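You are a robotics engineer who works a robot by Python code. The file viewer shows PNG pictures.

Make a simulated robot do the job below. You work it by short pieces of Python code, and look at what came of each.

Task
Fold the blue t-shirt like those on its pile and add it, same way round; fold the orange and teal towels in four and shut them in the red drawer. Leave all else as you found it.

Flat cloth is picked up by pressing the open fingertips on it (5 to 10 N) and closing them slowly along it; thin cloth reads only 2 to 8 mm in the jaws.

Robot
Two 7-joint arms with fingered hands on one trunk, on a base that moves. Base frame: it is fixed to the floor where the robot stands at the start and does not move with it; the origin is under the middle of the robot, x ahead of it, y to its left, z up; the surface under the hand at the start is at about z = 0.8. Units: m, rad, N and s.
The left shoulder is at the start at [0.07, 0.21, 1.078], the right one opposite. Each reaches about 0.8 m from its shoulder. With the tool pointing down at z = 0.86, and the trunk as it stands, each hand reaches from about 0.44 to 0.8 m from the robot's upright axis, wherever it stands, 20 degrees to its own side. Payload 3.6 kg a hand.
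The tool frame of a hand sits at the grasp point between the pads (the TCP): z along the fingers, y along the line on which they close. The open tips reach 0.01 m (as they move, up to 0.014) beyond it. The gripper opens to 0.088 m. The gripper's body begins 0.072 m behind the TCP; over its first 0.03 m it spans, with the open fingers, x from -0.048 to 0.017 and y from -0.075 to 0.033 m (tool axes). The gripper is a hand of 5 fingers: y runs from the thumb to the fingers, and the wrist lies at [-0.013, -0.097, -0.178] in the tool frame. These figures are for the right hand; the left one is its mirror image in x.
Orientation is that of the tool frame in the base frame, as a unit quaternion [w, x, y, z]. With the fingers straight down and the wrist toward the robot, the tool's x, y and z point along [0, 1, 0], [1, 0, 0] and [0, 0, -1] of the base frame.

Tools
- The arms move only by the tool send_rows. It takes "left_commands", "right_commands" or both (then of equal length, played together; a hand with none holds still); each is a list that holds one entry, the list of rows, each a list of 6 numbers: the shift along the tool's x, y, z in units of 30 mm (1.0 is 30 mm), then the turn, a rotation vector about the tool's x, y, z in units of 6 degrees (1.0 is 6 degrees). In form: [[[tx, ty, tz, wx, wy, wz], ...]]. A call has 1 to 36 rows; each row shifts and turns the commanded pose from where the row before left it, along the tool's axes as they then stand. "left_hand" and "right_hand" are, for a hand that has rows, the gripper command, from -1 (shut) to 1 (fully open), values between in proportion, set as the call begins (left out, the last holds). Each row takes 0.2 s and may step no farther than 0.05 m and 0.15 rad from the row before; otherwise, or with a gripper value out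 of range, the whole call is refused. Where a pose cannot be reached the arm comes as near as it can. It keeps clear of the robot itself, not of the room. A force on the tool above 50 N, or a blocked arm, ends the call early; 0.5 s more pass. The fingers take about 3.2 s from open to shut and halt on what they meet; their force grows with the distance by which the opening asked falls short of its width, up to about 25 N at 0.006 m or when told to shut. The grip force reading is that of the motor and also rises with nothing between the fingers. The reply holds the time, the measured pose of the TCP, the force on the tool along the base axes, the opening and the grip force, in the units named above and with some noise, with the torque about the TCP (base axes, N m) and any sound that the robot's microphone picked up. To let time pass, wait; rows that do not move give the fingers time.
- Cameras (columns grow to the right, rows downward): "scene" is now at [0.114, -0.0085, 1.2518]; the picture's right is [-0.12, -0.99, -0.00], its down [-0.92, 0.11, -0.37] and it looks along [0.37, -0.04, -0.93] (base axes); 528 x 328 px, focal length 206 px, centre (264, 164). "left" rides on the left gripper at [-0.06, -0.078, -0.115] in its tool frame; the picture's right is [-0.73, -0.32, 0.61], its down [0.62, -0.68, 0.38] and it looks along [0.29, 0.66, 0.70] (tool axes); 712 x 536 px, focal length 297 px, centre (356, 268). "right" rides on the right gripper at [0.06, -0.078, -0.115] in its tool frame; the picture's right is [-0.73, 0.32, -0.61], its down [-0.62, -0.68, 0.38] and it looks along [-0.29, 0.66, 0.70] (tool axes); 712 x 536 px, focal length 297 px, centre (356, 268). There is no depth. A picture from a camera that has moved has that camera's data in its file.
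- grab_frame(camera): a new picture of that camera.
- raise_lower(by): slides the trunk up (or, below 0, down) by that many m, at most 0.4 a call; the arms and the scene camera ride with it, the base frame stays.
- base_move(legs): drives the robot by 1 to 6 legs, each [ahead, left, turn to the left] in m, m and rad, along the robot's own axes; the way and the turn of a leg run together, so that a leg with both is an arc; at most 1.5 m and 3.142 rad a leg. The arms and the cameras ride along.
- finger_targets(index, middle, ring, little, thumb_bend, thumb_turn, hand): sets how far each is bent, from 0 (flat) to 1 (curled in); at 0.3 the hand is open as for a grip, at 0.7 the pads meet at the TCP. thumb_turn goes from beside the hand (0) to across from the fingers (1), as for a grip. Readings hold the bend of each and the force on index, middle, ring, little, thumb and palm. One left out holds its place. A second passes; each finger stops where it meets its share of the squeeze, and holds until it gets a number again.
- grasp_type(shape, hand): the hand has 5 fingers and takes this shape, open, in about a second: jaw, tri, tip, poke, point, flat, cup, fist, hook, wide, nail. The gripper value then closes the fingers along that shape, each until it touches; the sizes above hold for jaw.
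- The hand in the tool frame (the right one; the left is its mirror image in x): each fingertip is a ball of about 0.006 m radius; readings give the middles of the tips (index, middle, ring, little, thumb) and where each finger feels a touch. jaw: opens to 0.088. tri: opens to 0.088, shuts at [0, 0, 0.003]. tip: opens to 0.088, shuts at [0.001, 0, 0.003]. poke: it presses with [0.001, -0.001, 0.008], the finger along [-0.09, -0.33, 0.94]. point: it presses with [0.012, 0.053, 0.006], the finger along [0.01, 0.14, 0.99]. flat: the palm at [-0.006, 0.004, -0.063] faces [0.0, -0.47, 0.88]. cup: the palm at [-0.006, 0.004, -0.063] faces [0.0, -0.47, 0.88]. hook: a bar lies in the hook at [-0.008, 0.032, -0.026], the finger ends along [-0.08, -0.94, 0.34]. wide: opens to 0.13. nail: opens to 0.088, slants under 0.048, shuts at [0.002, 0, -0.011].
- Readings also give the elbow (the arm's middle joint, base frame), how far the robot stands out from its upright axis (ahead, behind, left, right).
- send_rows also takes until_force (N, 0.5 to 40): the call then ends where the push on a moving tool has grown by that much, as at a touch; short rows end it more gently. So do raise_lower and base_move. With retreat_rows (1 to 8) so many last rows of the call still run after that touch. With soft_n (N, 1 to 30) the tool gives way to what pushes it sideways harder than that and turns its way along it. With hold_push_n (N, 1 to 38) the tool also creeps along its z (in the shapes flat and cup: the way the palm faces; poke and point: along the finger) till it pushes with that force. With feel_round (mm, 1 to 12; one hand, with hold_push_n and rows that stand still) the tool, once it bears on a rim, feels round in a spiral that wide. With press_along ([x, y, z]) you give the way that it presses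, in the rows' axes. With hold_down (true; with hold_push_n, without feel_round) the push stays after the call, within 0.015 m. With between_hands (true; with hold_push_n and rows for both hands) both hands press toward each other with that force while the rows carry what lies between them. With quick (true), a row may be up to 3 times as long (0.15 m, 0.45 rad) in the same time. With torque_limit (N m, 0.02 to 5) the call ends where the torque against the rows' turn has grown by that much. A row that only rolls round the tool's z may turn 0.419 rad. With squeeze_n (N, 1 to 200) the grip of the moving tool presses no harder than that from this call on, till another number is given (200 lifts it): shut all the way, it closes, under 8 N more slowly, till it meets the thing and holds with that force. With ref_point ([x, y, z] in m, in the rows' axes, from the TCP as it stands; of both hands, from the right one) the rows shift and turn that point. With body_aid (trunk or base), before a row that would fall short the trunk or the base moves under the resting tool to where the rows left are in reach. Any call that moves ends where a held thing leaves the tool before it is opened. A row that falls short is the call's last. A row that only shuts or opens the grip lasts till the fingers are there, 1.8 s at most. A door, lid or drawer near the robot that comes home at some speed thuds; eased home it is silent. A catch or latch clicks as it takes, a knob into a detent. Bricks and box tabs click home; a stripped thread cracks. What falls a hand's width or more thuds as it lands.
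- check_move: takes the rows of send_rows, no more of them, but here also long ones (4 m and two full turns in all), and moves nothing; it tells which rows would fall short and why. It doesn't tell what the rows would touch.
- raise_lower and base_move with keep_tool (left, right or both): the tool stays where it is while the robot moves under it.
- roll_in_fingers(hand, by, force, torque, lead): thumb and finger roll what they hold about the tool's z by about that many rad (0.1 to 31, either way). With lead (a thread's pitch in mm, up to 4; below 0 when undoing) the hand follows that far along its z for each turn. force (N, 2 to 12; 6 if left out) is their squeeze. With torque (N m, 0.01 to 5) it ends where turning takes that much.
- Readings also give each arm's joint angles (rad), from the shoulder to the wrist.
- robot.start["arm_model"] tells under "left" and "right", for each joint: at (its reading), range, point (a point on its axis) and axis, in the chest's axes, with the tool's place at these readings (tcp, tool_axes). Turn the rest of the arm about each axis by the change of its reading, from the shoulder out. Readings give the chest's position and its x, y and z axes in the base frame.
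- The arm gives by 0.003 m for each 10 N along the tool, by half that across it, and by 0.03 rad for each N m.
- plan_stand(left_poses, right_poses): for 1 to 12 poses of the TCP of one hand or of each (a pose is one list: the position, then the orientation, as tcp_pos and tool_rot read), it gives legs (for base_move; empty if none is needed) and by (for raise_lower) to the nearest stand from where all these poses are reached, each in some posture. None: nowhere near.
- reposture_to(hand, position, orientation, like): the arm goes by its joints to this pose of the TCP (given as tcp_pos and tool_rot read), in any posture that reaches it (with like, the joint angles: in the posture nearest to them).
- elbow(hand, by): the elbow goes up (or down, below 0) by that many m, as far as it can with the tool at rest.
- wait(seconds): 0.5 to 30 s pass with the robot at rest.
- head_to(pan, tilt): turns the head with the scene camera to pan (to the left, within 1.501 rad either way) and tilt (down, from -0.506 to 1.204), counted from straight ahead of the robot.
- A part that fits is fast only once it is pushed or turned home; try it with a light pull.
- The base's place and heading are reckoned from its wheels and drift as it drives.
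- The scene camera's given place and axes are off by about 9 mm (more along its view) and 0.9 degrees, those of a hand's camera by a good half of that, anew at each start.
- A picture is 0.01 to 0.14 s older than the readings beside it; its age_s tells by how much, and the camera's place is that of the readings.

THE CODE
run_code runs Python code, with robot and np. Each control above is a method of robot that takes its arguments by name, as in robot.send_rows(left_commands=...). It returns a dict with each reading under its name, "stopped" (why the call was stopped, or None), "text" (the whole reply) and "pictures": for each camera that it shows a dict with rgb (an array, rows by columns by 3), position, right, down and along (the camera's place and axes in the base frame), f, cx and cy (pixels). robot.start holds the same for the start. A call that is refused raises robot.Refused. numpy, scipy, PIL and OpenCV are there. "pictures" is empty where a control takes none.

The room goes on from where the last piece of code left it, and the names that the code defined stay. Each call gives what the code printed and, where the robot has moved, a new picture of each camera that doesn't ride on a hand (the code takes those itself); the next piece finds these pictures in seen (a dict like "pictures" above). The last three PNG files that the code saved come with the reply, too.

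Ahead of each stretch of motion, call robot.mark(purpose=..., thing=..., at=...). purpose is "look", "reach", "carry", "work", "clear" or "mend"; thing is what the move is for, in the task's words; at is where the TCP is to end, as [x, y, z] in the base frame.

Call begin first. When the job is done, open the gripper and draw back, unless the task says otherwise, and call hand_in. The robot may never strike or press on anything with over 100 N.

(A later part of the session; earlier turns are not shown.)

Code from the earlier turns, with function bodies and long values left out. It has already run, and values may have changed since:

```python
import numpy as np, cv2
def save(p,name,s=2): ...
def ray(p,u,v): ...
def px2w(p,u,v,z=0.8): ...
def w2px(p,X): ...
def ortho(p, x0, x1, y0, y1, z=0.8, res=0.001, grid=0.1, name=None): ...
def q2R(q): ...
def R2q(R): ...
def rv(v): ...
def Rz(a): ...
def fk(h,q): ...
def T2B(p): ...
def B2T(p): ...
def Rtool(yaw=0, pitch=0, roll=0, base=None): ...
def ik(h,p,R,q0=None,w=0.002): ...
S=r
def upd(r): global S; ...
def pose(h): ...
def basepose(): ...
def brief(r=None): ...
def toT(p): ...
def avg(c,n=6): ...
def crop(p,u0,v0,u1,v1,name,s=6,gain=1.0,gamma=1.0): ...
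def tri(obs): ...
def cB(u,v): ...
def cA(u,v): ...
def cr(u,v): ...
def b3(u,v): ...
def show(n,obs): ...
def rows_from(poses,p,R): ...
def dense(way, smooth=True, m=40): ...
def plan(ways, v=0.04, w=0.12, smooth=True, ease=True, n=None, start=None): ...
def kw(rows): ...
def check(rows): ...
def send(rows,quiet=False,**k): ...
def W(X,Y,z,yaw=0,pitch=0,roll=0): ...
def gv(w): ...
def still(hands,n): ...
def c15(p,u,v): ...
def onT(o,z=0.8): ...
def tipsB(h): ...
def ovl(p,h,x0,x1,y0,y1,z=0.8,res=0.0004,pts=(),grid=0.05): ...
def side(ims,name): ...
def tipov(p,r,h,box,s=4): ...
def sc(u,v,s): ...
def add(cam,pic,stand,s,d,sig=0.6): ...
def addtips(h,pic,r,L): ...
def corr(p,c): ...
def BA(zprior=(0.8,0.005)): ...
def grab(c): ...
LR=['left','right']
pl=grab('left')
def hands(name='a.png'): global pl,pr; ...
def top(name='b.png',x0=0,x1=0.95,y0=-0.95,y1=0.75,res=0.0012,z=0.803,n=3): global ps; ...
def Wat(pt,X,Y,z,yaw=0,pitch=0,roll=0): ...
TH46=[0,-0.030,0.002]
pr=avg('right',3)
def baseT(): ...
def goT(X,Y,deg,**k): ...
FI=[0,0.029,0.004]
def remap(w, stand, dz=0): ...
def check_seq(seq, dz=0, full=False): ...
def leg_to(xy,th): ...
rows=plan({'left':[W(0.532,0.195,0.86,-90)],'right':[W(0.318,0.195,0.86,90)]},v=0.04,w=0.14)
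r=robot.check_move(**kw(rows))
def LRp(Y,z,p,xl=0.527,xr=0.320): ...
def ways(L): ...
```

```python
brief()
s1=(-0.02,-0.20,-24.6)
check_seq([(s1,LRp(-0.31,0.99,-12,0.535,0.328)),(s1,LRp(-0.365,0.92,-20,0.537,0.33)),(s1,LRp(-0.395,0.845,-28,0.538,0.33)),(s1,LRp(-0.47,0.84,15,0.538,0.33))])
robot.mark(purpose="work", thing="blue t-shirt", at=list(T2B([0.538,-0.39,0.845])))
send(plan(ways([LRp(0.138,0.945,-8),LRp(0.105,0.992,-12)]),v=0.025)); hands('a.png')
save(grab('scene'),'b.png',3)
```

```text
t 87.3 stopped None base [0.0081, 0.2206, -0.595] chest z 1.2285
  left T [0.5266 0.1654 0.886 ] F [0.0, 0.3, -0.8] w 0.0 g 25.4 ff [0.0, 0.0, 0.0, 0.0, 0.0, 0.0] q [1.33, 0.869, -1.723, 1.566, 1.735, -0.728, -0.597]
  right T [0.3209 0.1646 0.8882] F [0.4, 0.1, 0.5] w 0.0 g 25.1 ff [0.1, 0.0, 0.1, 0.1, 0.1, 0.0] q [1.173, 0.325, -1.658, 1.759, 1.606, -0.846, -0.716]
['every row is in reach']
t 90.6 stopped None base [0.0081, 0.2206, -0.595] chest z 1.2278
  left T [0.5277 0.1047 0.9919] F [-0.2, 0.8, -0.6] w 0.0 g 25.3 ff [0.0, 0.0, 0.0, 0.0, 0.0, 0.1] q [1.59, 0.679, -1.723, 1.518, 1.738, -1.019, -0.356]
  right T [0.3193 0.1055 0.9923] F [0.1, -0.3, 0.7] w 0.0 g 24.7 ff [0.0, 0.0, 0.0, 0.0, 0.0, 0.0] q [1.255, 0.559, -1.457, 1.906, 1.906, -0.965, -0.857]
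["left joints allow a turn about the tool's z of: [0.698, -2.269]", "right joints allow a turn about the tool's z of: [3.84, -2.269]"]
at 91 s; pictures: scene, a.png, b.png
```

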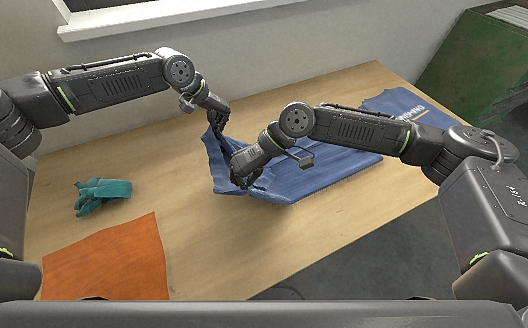

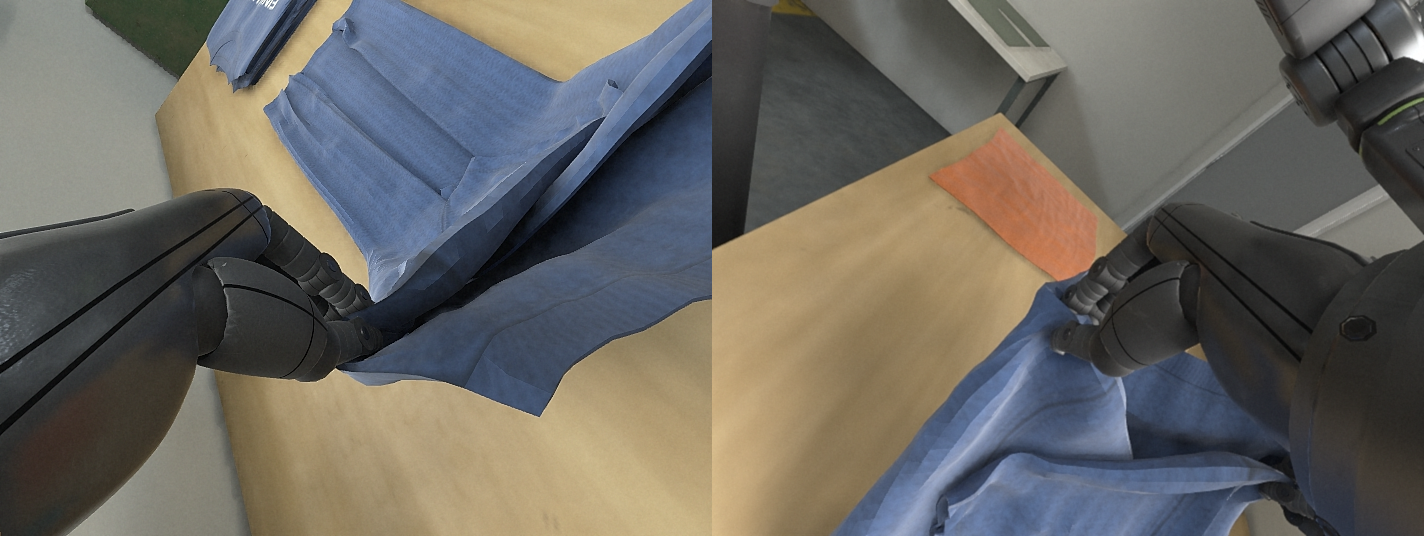

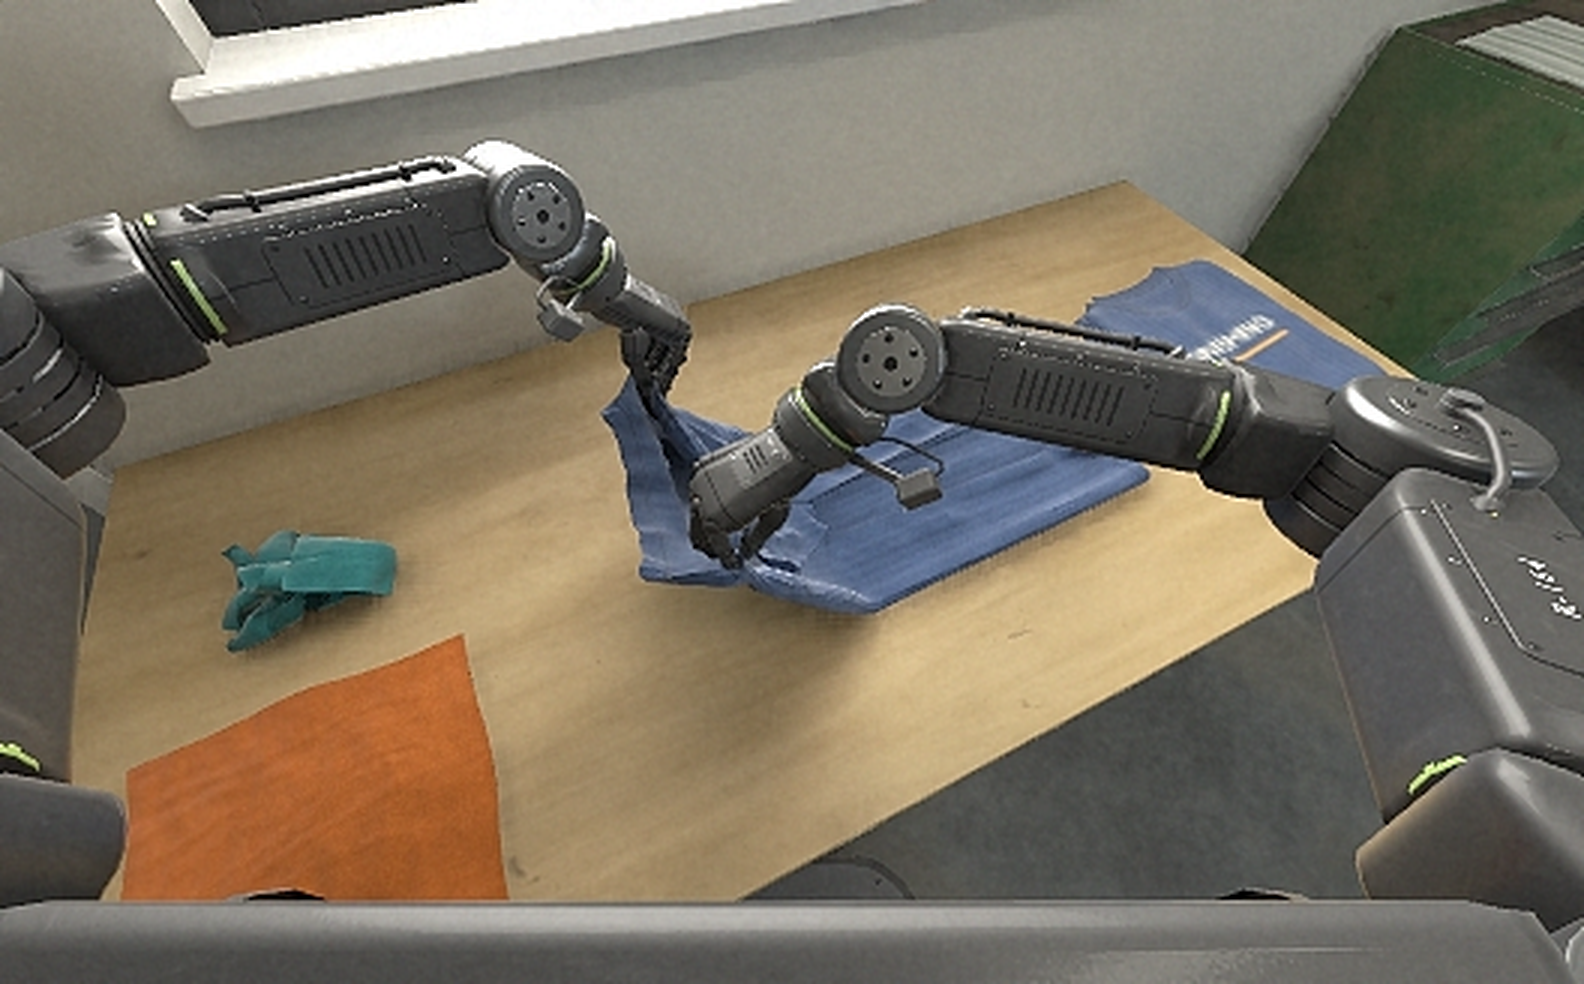

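```python
b=baseT(); goT(b[0]+0.007,b[1]-0.40,b[2]); print(baseT()); brief(); hands('a.png')
save(grab('scene'),'c.png',3); top(res=0.0008,x0=0.1,x1=0.8,y0=-0.7,y1=0.4);
```

```text
[-2.200e-02 -1.800e-01 -2.458e+01]
t 94.0 stopped None base [-0.0511, -0.174, -0.595] chest z 1.2278
  left T [ 0.5339 -0.2965  0.9919] F [0.1, 0.2, -0.6] w 0.0 g 25.8 ff [0.1, 0.1, 0.1, 0.0, 0.1, 0.1] q [1.59, 0.681, -1.723, 1.522, 1.738, -1.019, -0.354]
  right T [ 0.326  -0.2956  0.9917] F [0.2, 0.4, 1.3] w 0.0 g 24.9 ff [0.0, 0.0, 0.1, 0.0, 0.1, 0.0] q [1.251, 0.559, -1.456, 1.904, 1.906, -0.963, -0.862]
at 94 s; pictures: scene, a.png, c.png, b.png
```

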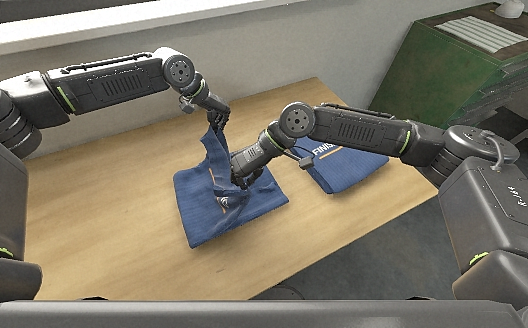

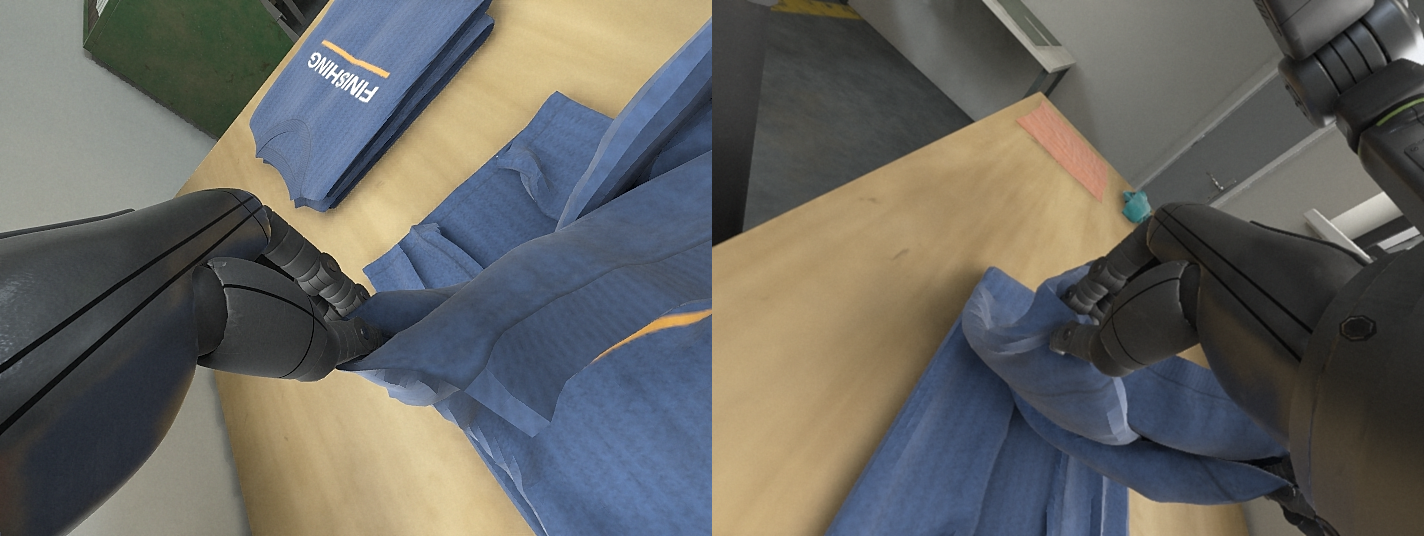

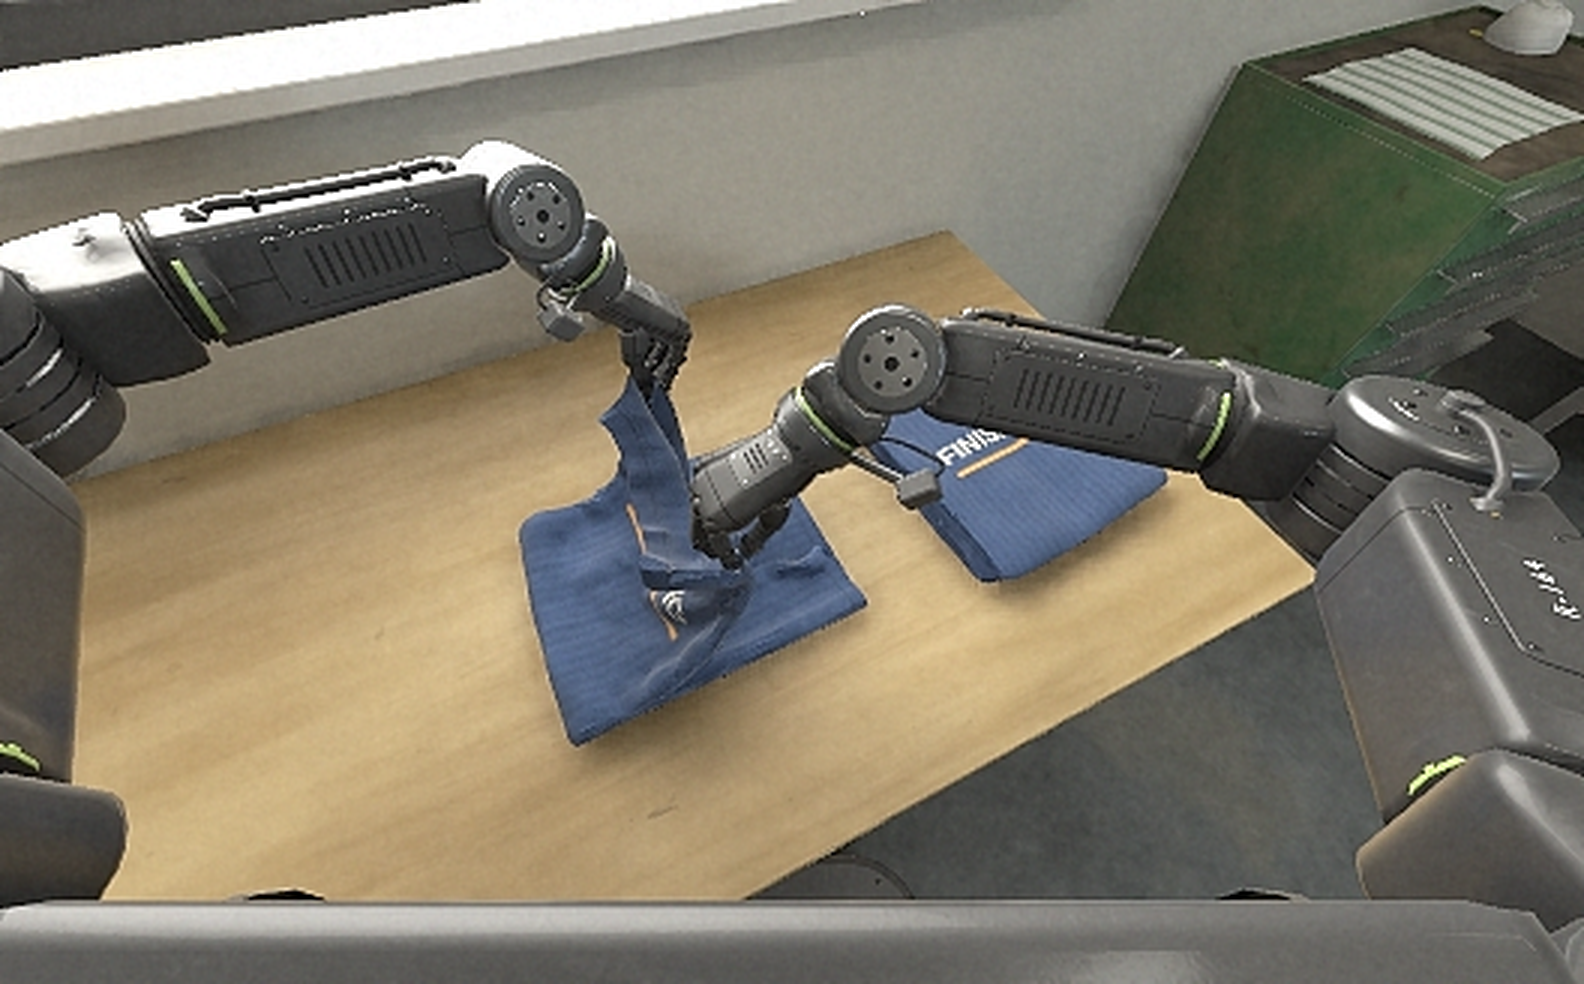

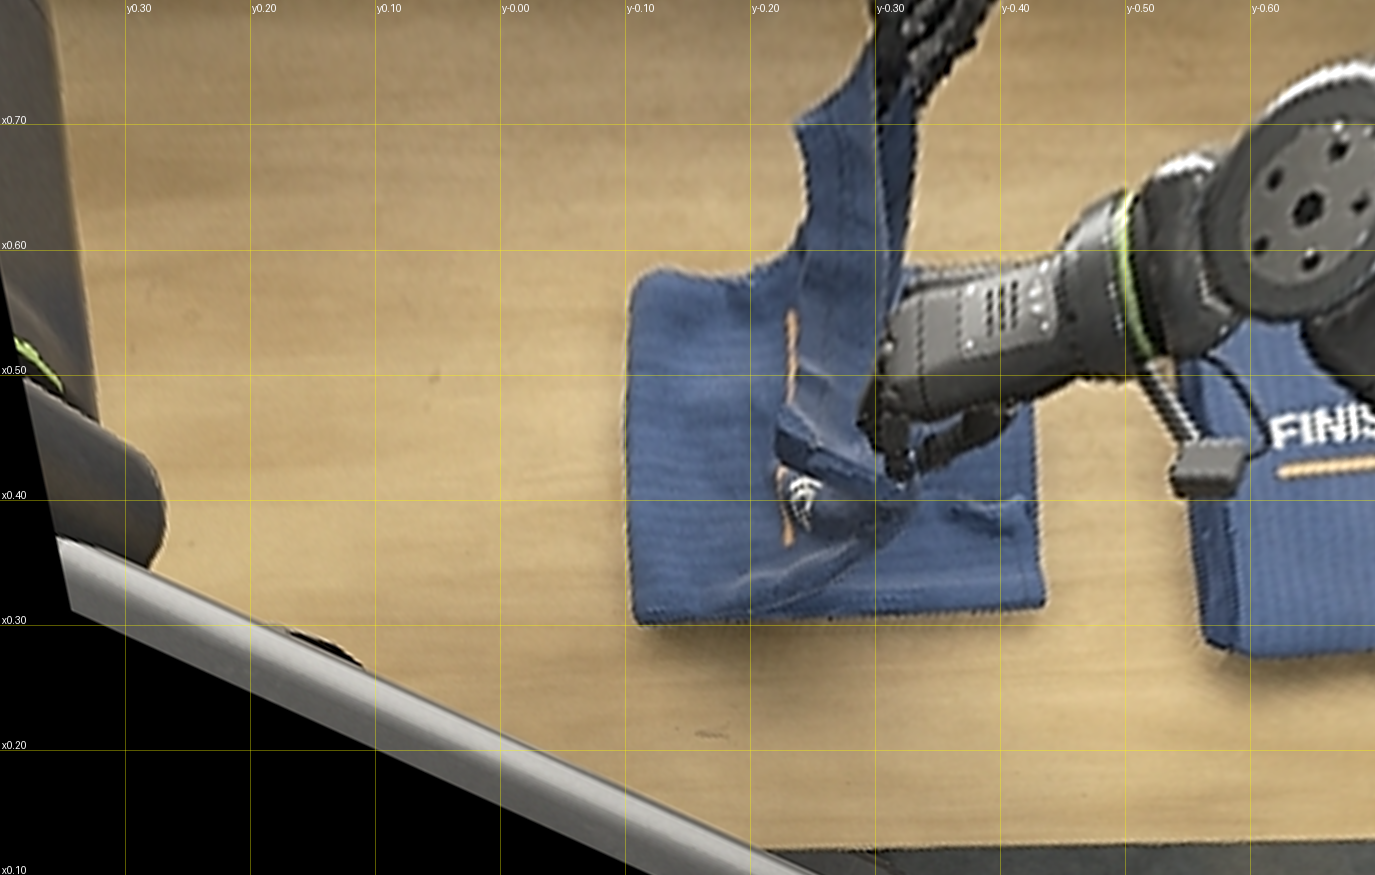

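```python
def LR2(Y,z,pl_,pr_,xl=0.545,xr=0.337): return {'left':W(xl,Y,z,-90,pl_),'right':W(xr,Y,z,90,pr_)}
for pe in [-45,-38,-30]:
    rows=plan(ways([LR2(-0.345,0.935,pe*0.65,22,0.54,0.332),LR2(-0.383,0.85,pe,33)]),v=0.022,w=0.1)
    r=robot.check_move(**kw(rows)); print(r['text'].split('\n')[0])
    if 'every row is in reach' in r['text']:
        send(rows); hands(); save(grab('scene'),'c.png',3); top(res=0.0008,x0=0.1,x1=0.8,y0=-0.9,y1=0.2); break
```

```text
left hand would fall short: row 8, 9 (row 8: the arm is stretched; short by 0.02 m and 0.052 rad; no clear posture reaches the last pose from here; it does with the base 0.1 m ahead and 0.0 to the left; it does with the tool turned by [-0.401, -0.192, -0.262] rad about the base axes; with body_aid the robot looks for a place from which the rows are in reach)
left hand would fall short: row 9 (row 9: the arm is stretched; short by 0.011 m and 0.017 rad; the last pose is in reach with the trunk moved by -0.05 m; with body_aid the robot looks for a place from which the rows are in reach)
every row is in reach
t 97.6 stopped None base [-0.0511, -0.1741, -0.595] chest z 1.2275
  left T [ 0.5446 -0.3826  0.8504] F [0.2, -0.3, 0.4] w 0.0 g 24.7 ff [0.0, 0.0, 0.1, 0.0, 0.0, 0.0] q [1.326, 0.016, -1.789, 0.588, 1.686, -1.133, -0.572]
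  right T [ 0.3375 -0.3836  0.8503] F [0.1, -0.5, 1.7] w 0.0 g 24.6 ff [0.0, 0.1, 0.0, 0.0, 0.1, 0.0] q [0.819, 0.569, -1.272, 1.307, 2.288, -1.201, -1.756]
["left joints allow a turn about the tool's z of: [0.0, -1.745]", "right joints allow a turn about the tool's z of: [1.047, -0.873]"]
at 98 s; pictures: scene, a.png, c.png, b.png
```

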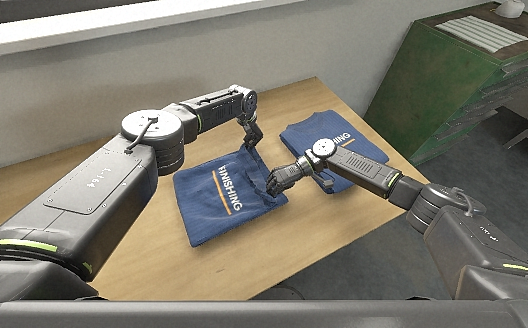

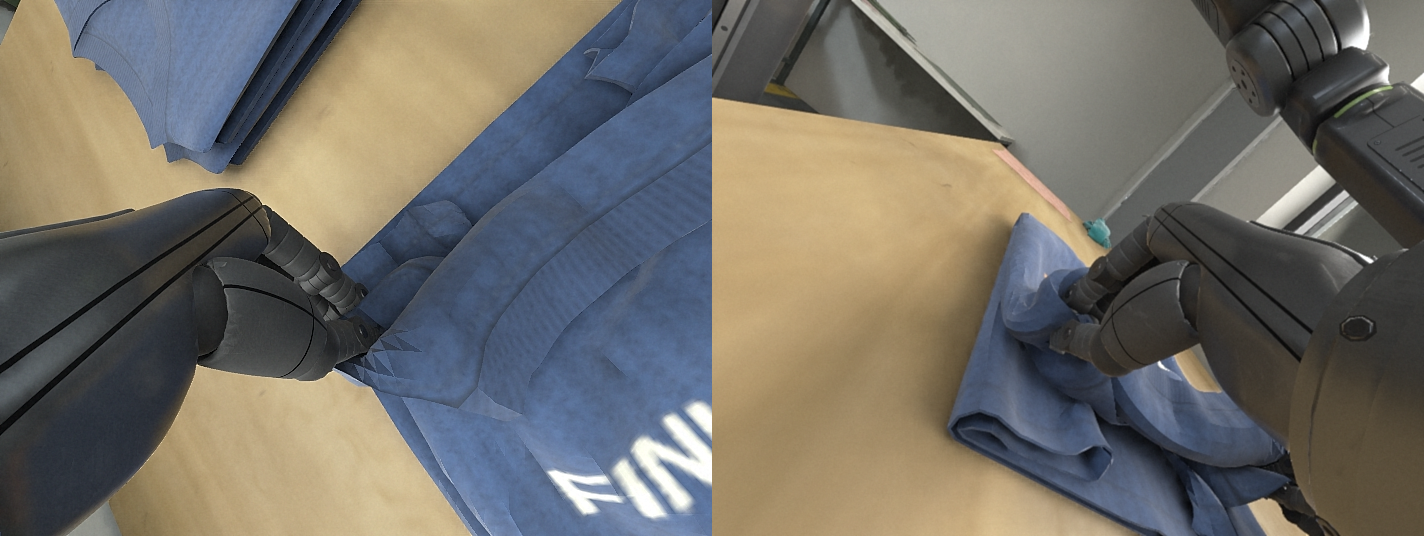

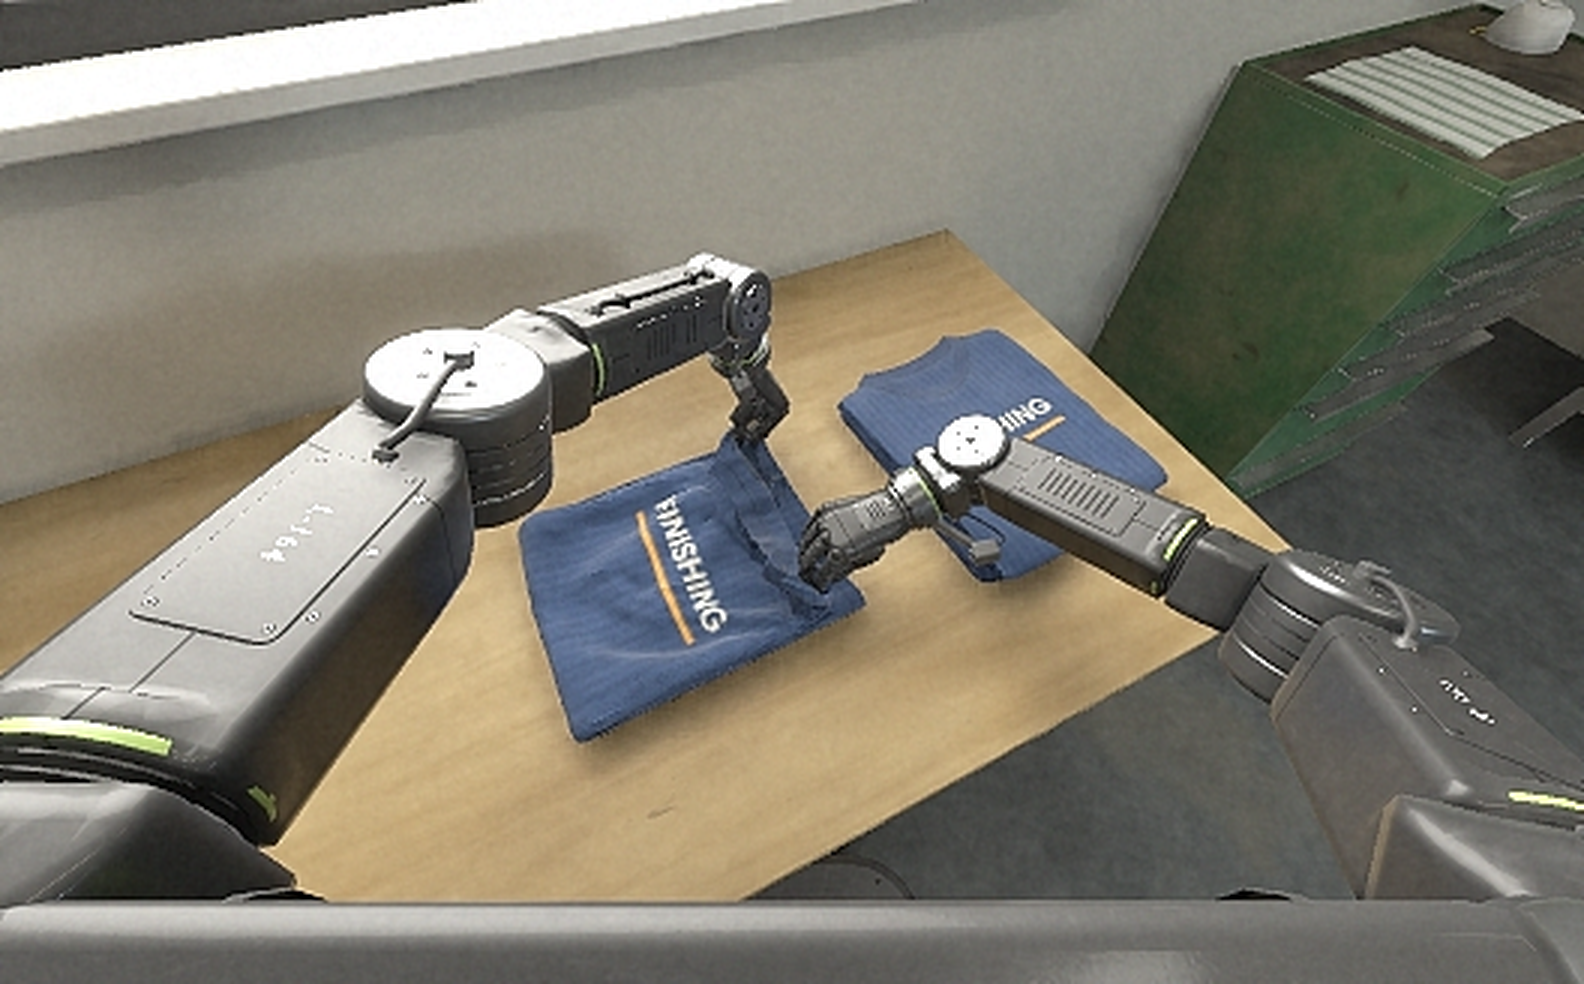

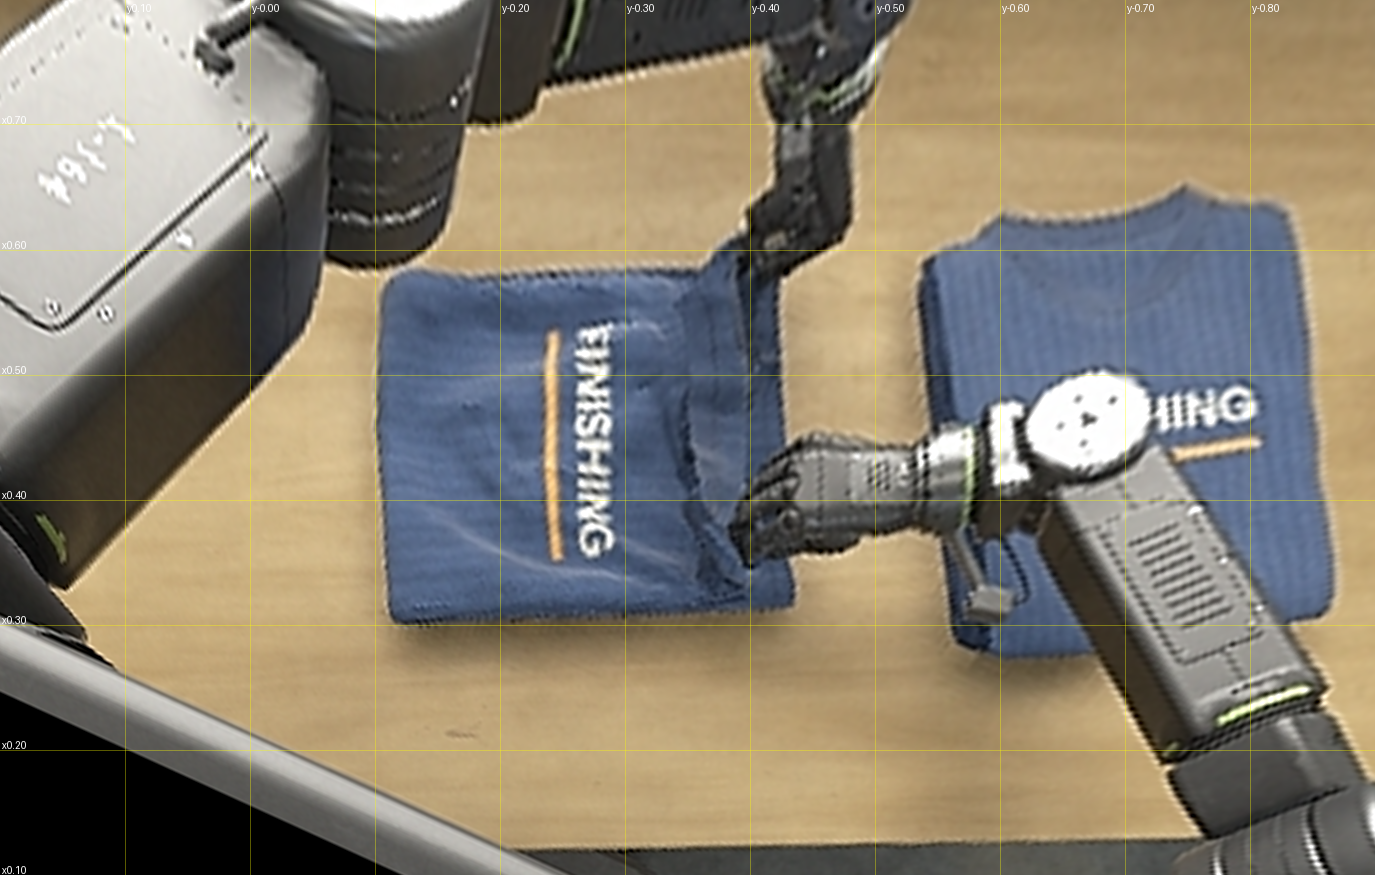

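```python
robot.mark(purpose="clear", thing="blue t-shirt", at=list(T2B([0.545,-0.39,0.855])))
send(plan(ways([LR2(-0.390,0.853,-18,20)]),n=9),left_hand=gv(0.046),right_hand=gv(0.046)); hands()
ps=avg('scene',3); crop(ps,160,120,320,260,'c.png',7,1.2,0.8); top(res=0.0006,x0=0.2,x1=0.7,y0=-0.7,y1=0.0,z=0.82);
```

```text
t 100.0 stopped None base [-0.0511, -0.1741, -0.595] chest z 1.2278
  left T [ 0.5441 -0.3895  0.8532] F [0.1, -0.3, 0.0] w 0.0456 g 0.0 ff [0.1, 0.0, 0.0, 0.0, 0.1, 0.0] q [1.332, 0.183, -1.761, 0.843, 1.717, -0.951, -0.534]
  right T [ 0.3366 -0.3892  0.8537] F [0.7, 0.1, 0.7] w 0.0456 g 0.0 ff [0.0, 0.0, 0.1, 0.1, 0.0, 0.0] q [0.915, 0.616, -1.36, 1.466, 2.098, -1.093, -1.543]
["left joints allow a turn about the tool's z of: [0.175, -1.92]", "right joints allow a turn about the tool's z of: [0.698, -1.745]"]
at 102 s; pictures: scene, a.png, c.png, b.png
```

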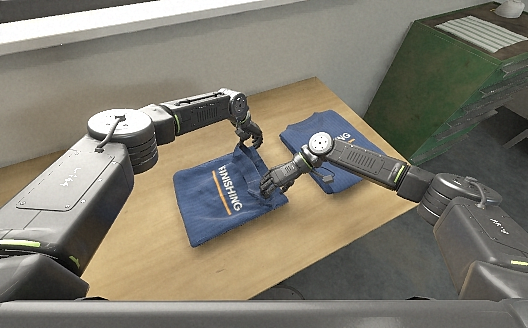

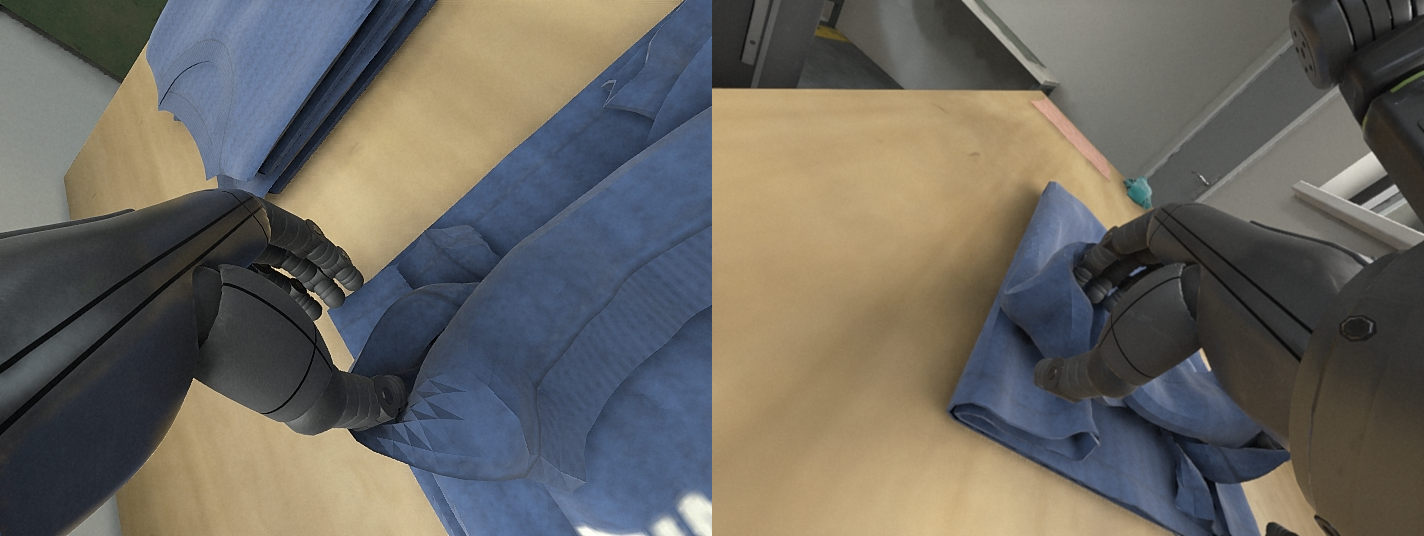

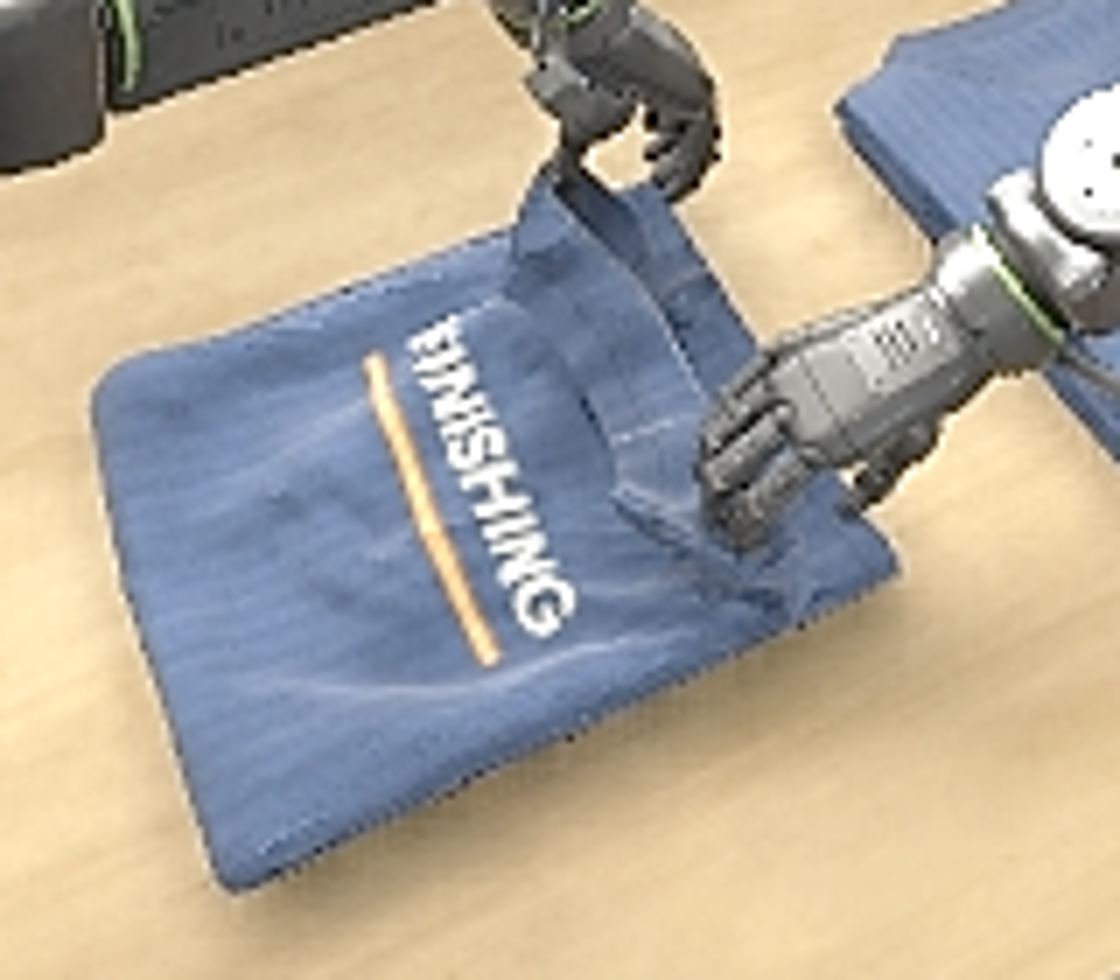

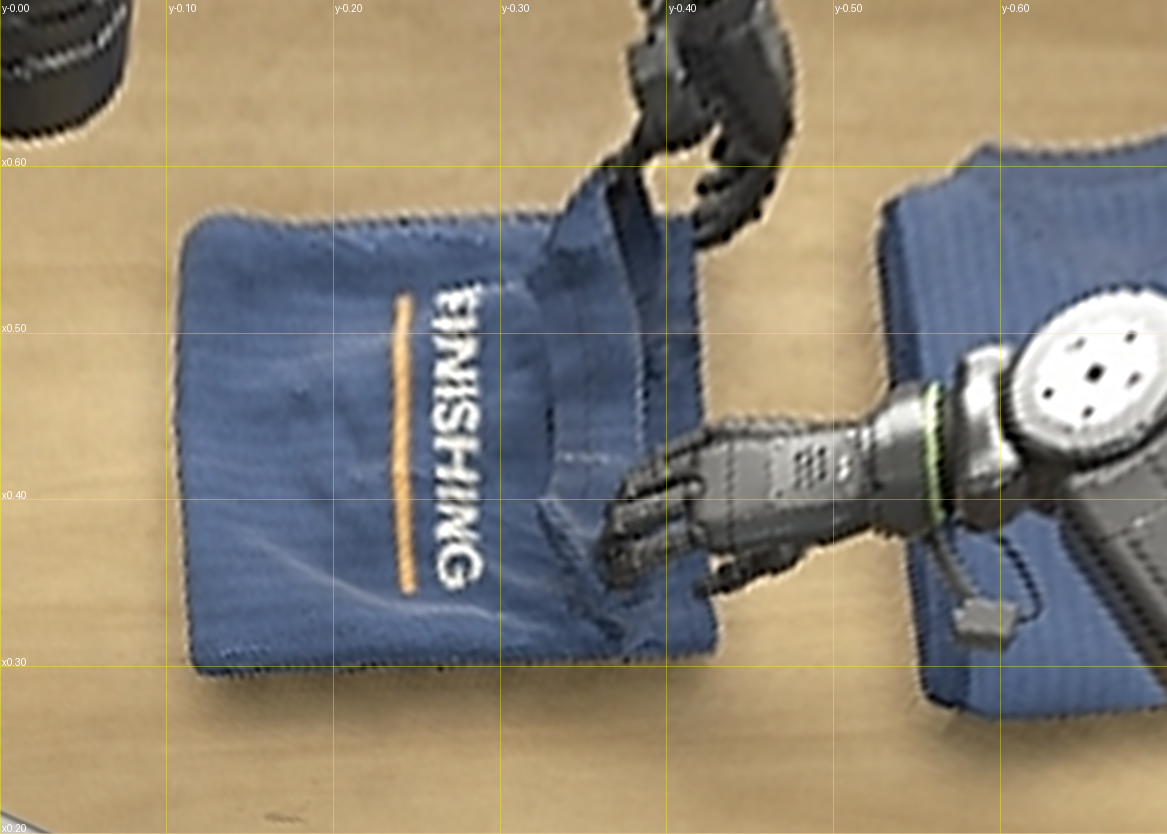

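```python
rows=plan({'left':[W(0.545,-0.412,0.868,-90,-10),W(0.535,-0.405,0.905,-90,0),Wat(TH46,0.505,-0.295,0.885,-90,15)],
           'right':[W(0.337,-0.412,0.868,90,12),W(0.345,-0.405,0.905,90,0),Wat(FI,0.365,-0.295,0.885,90,-15)]},v=0.028)
r=robot.check_move(**kw(rows)); print(r['text'].split('\n')[0])
if 'every row is in reach' in r['text']:
    send(rows); hands()
    ps=avg('scene',3); crop(ps,160,120,320,260,'c.png',7,1.2,0.8)
    side([ovl(pl,'left',0.25,0.65,-0.5,-0.15,z=0.825,res=0.0005),ovl(pr,'right',0.25,0.65,-0.5,-0.15,z=0.825,res=0.0005)],'b.png')
```

```text
every row is in reach
t 107.1 stopped None base [-0.0511, -0.1741, -0.595] chest z 1.2287
  left T [ 0.5058 -0.3233  0.8942] F [0.4, 0.4, -0.9] w 0.0456 g 0.0 ff [0.1, 0.0, 0.1, 0.0, 0.0, 0.1] q [1.134, 0.794, -1.538, 1.578, 1.824, -0.483, -0.717]
  right T [ 0.3653 -0.3222  0.8965] F [-0.6, -0.4, 0.2] w 0.0456 g 0.0 ff [0.0, 0.0, 0.1, 0.1, 0.0, 0.1] q [1.295, 0.321, -1.656, 1.66, 1.539, -1.121, -0.705]
["left joints allow a turn about the tool's z of: [1.745, 0.0]", "right joints allow a turn about the tool's z of: [2.269, -1.222]"]
at 107 s; pictures: scene, a.png, c.png, b.png
```

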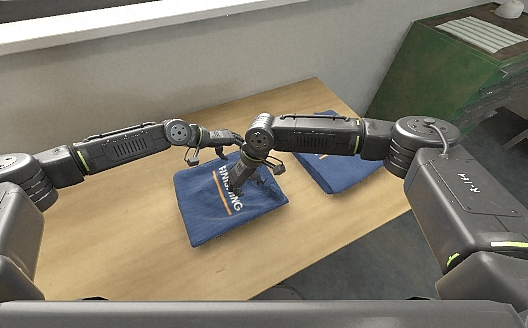

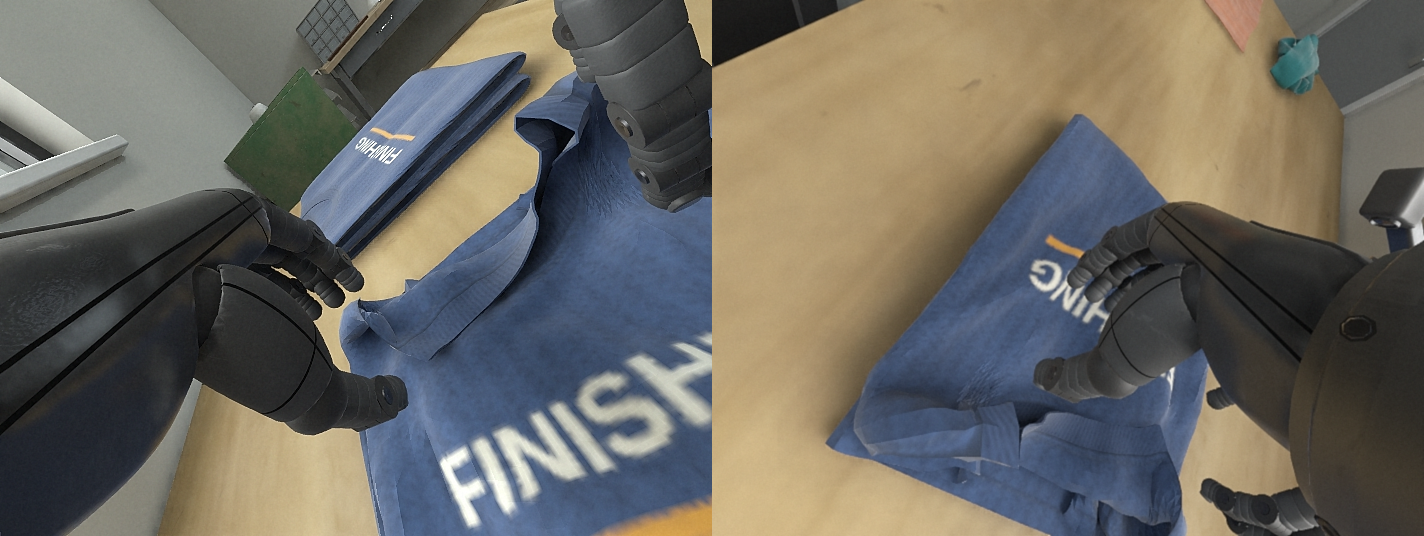

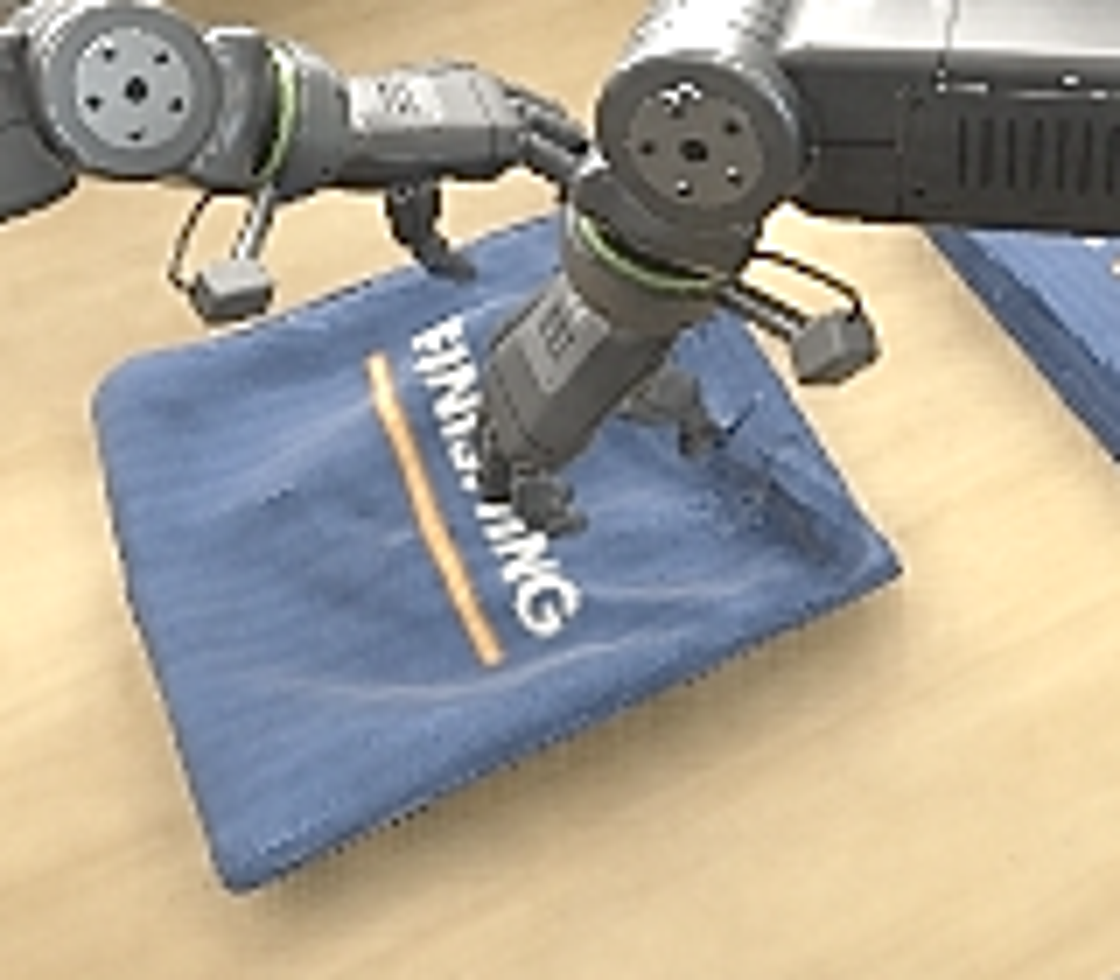

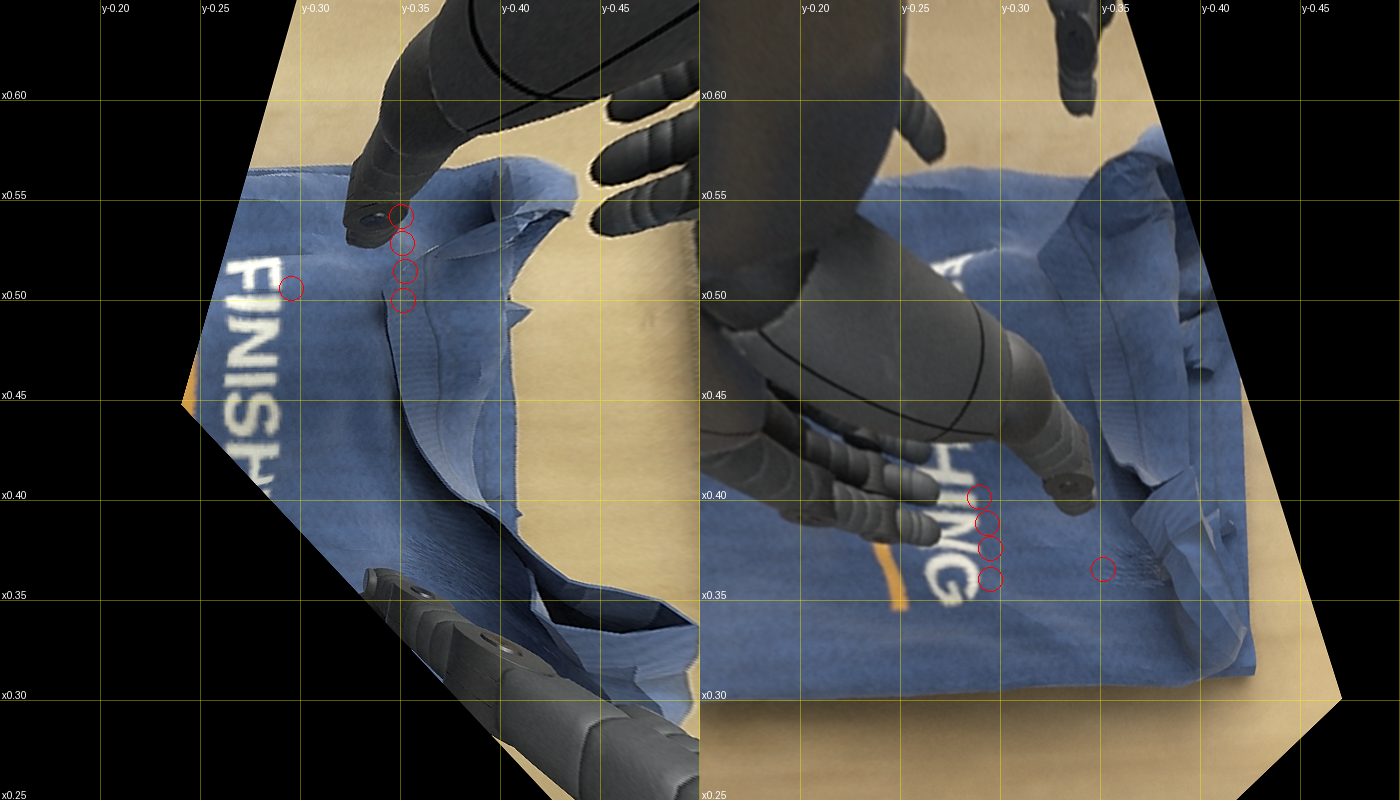

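```python
robot.mark(purpose="work", thing="blue t-shirt", at=list(T2B([0.49,-0.48,0.85])))
Ls=[(-0.305,0.836),(-0.34,0.827),(-0.39,0.826),(-0.445,0.828),(-0.46,0.86)]
rows=plan({'left':[Wat(TH46,0.495,Y,z,-90,15) for Y,z in Ls],'right':[Wat(FI,0.362,Y-0.008,z+0.001,90,-15) for Y,z in Ls]},v=0.016)
r=robot.check_move(**kw(rows)); print(r['text'].split('\n')[0])
if 'every row is in reach' in r['text']:
    send(rows); hands()
    ps=avg('scene',3); crop(ps,160,120,320,260,'c.png',7,1.2,0.8); top(res=0.0006,x0=0.2,x1=0.7,y0=-0.7,y1=0.0,z=0.82)
```

```text
every row is in reach
t 111.6 stopped None base [-0.0511, -0.1741, -0.595] chest z 1.2272
  left T [ 0.4953 -0.4891  0.8708] F [-0.1, 0.8, -0.9] w 0.046 g 0.0 ff [0.0, 0.0, 0.1, 0.0, 0.1, 0.0] q [1.159, 0.26, -1.56, 1.07, 1.785, -0.471, -0.661]
  right T [ 0.361  -0.4955  0.8722] F [-0.7, 1.1, -0.4] w 0.0456 g 0.0 ff [0.0, 0.0, 0.0, 0.0, 0.0, 0.0] q [1.271, 0.644, -1.632, 1.543, 1.693, -1.154, -1.187]
["left joints allow a turn about the tool's z of: [0.524, 0.0]", "right joints allow a turn about the tool's z of: [1.745, -1.222]"]
at 112 s; pictures: scene, a.png, c.png, b.png
```

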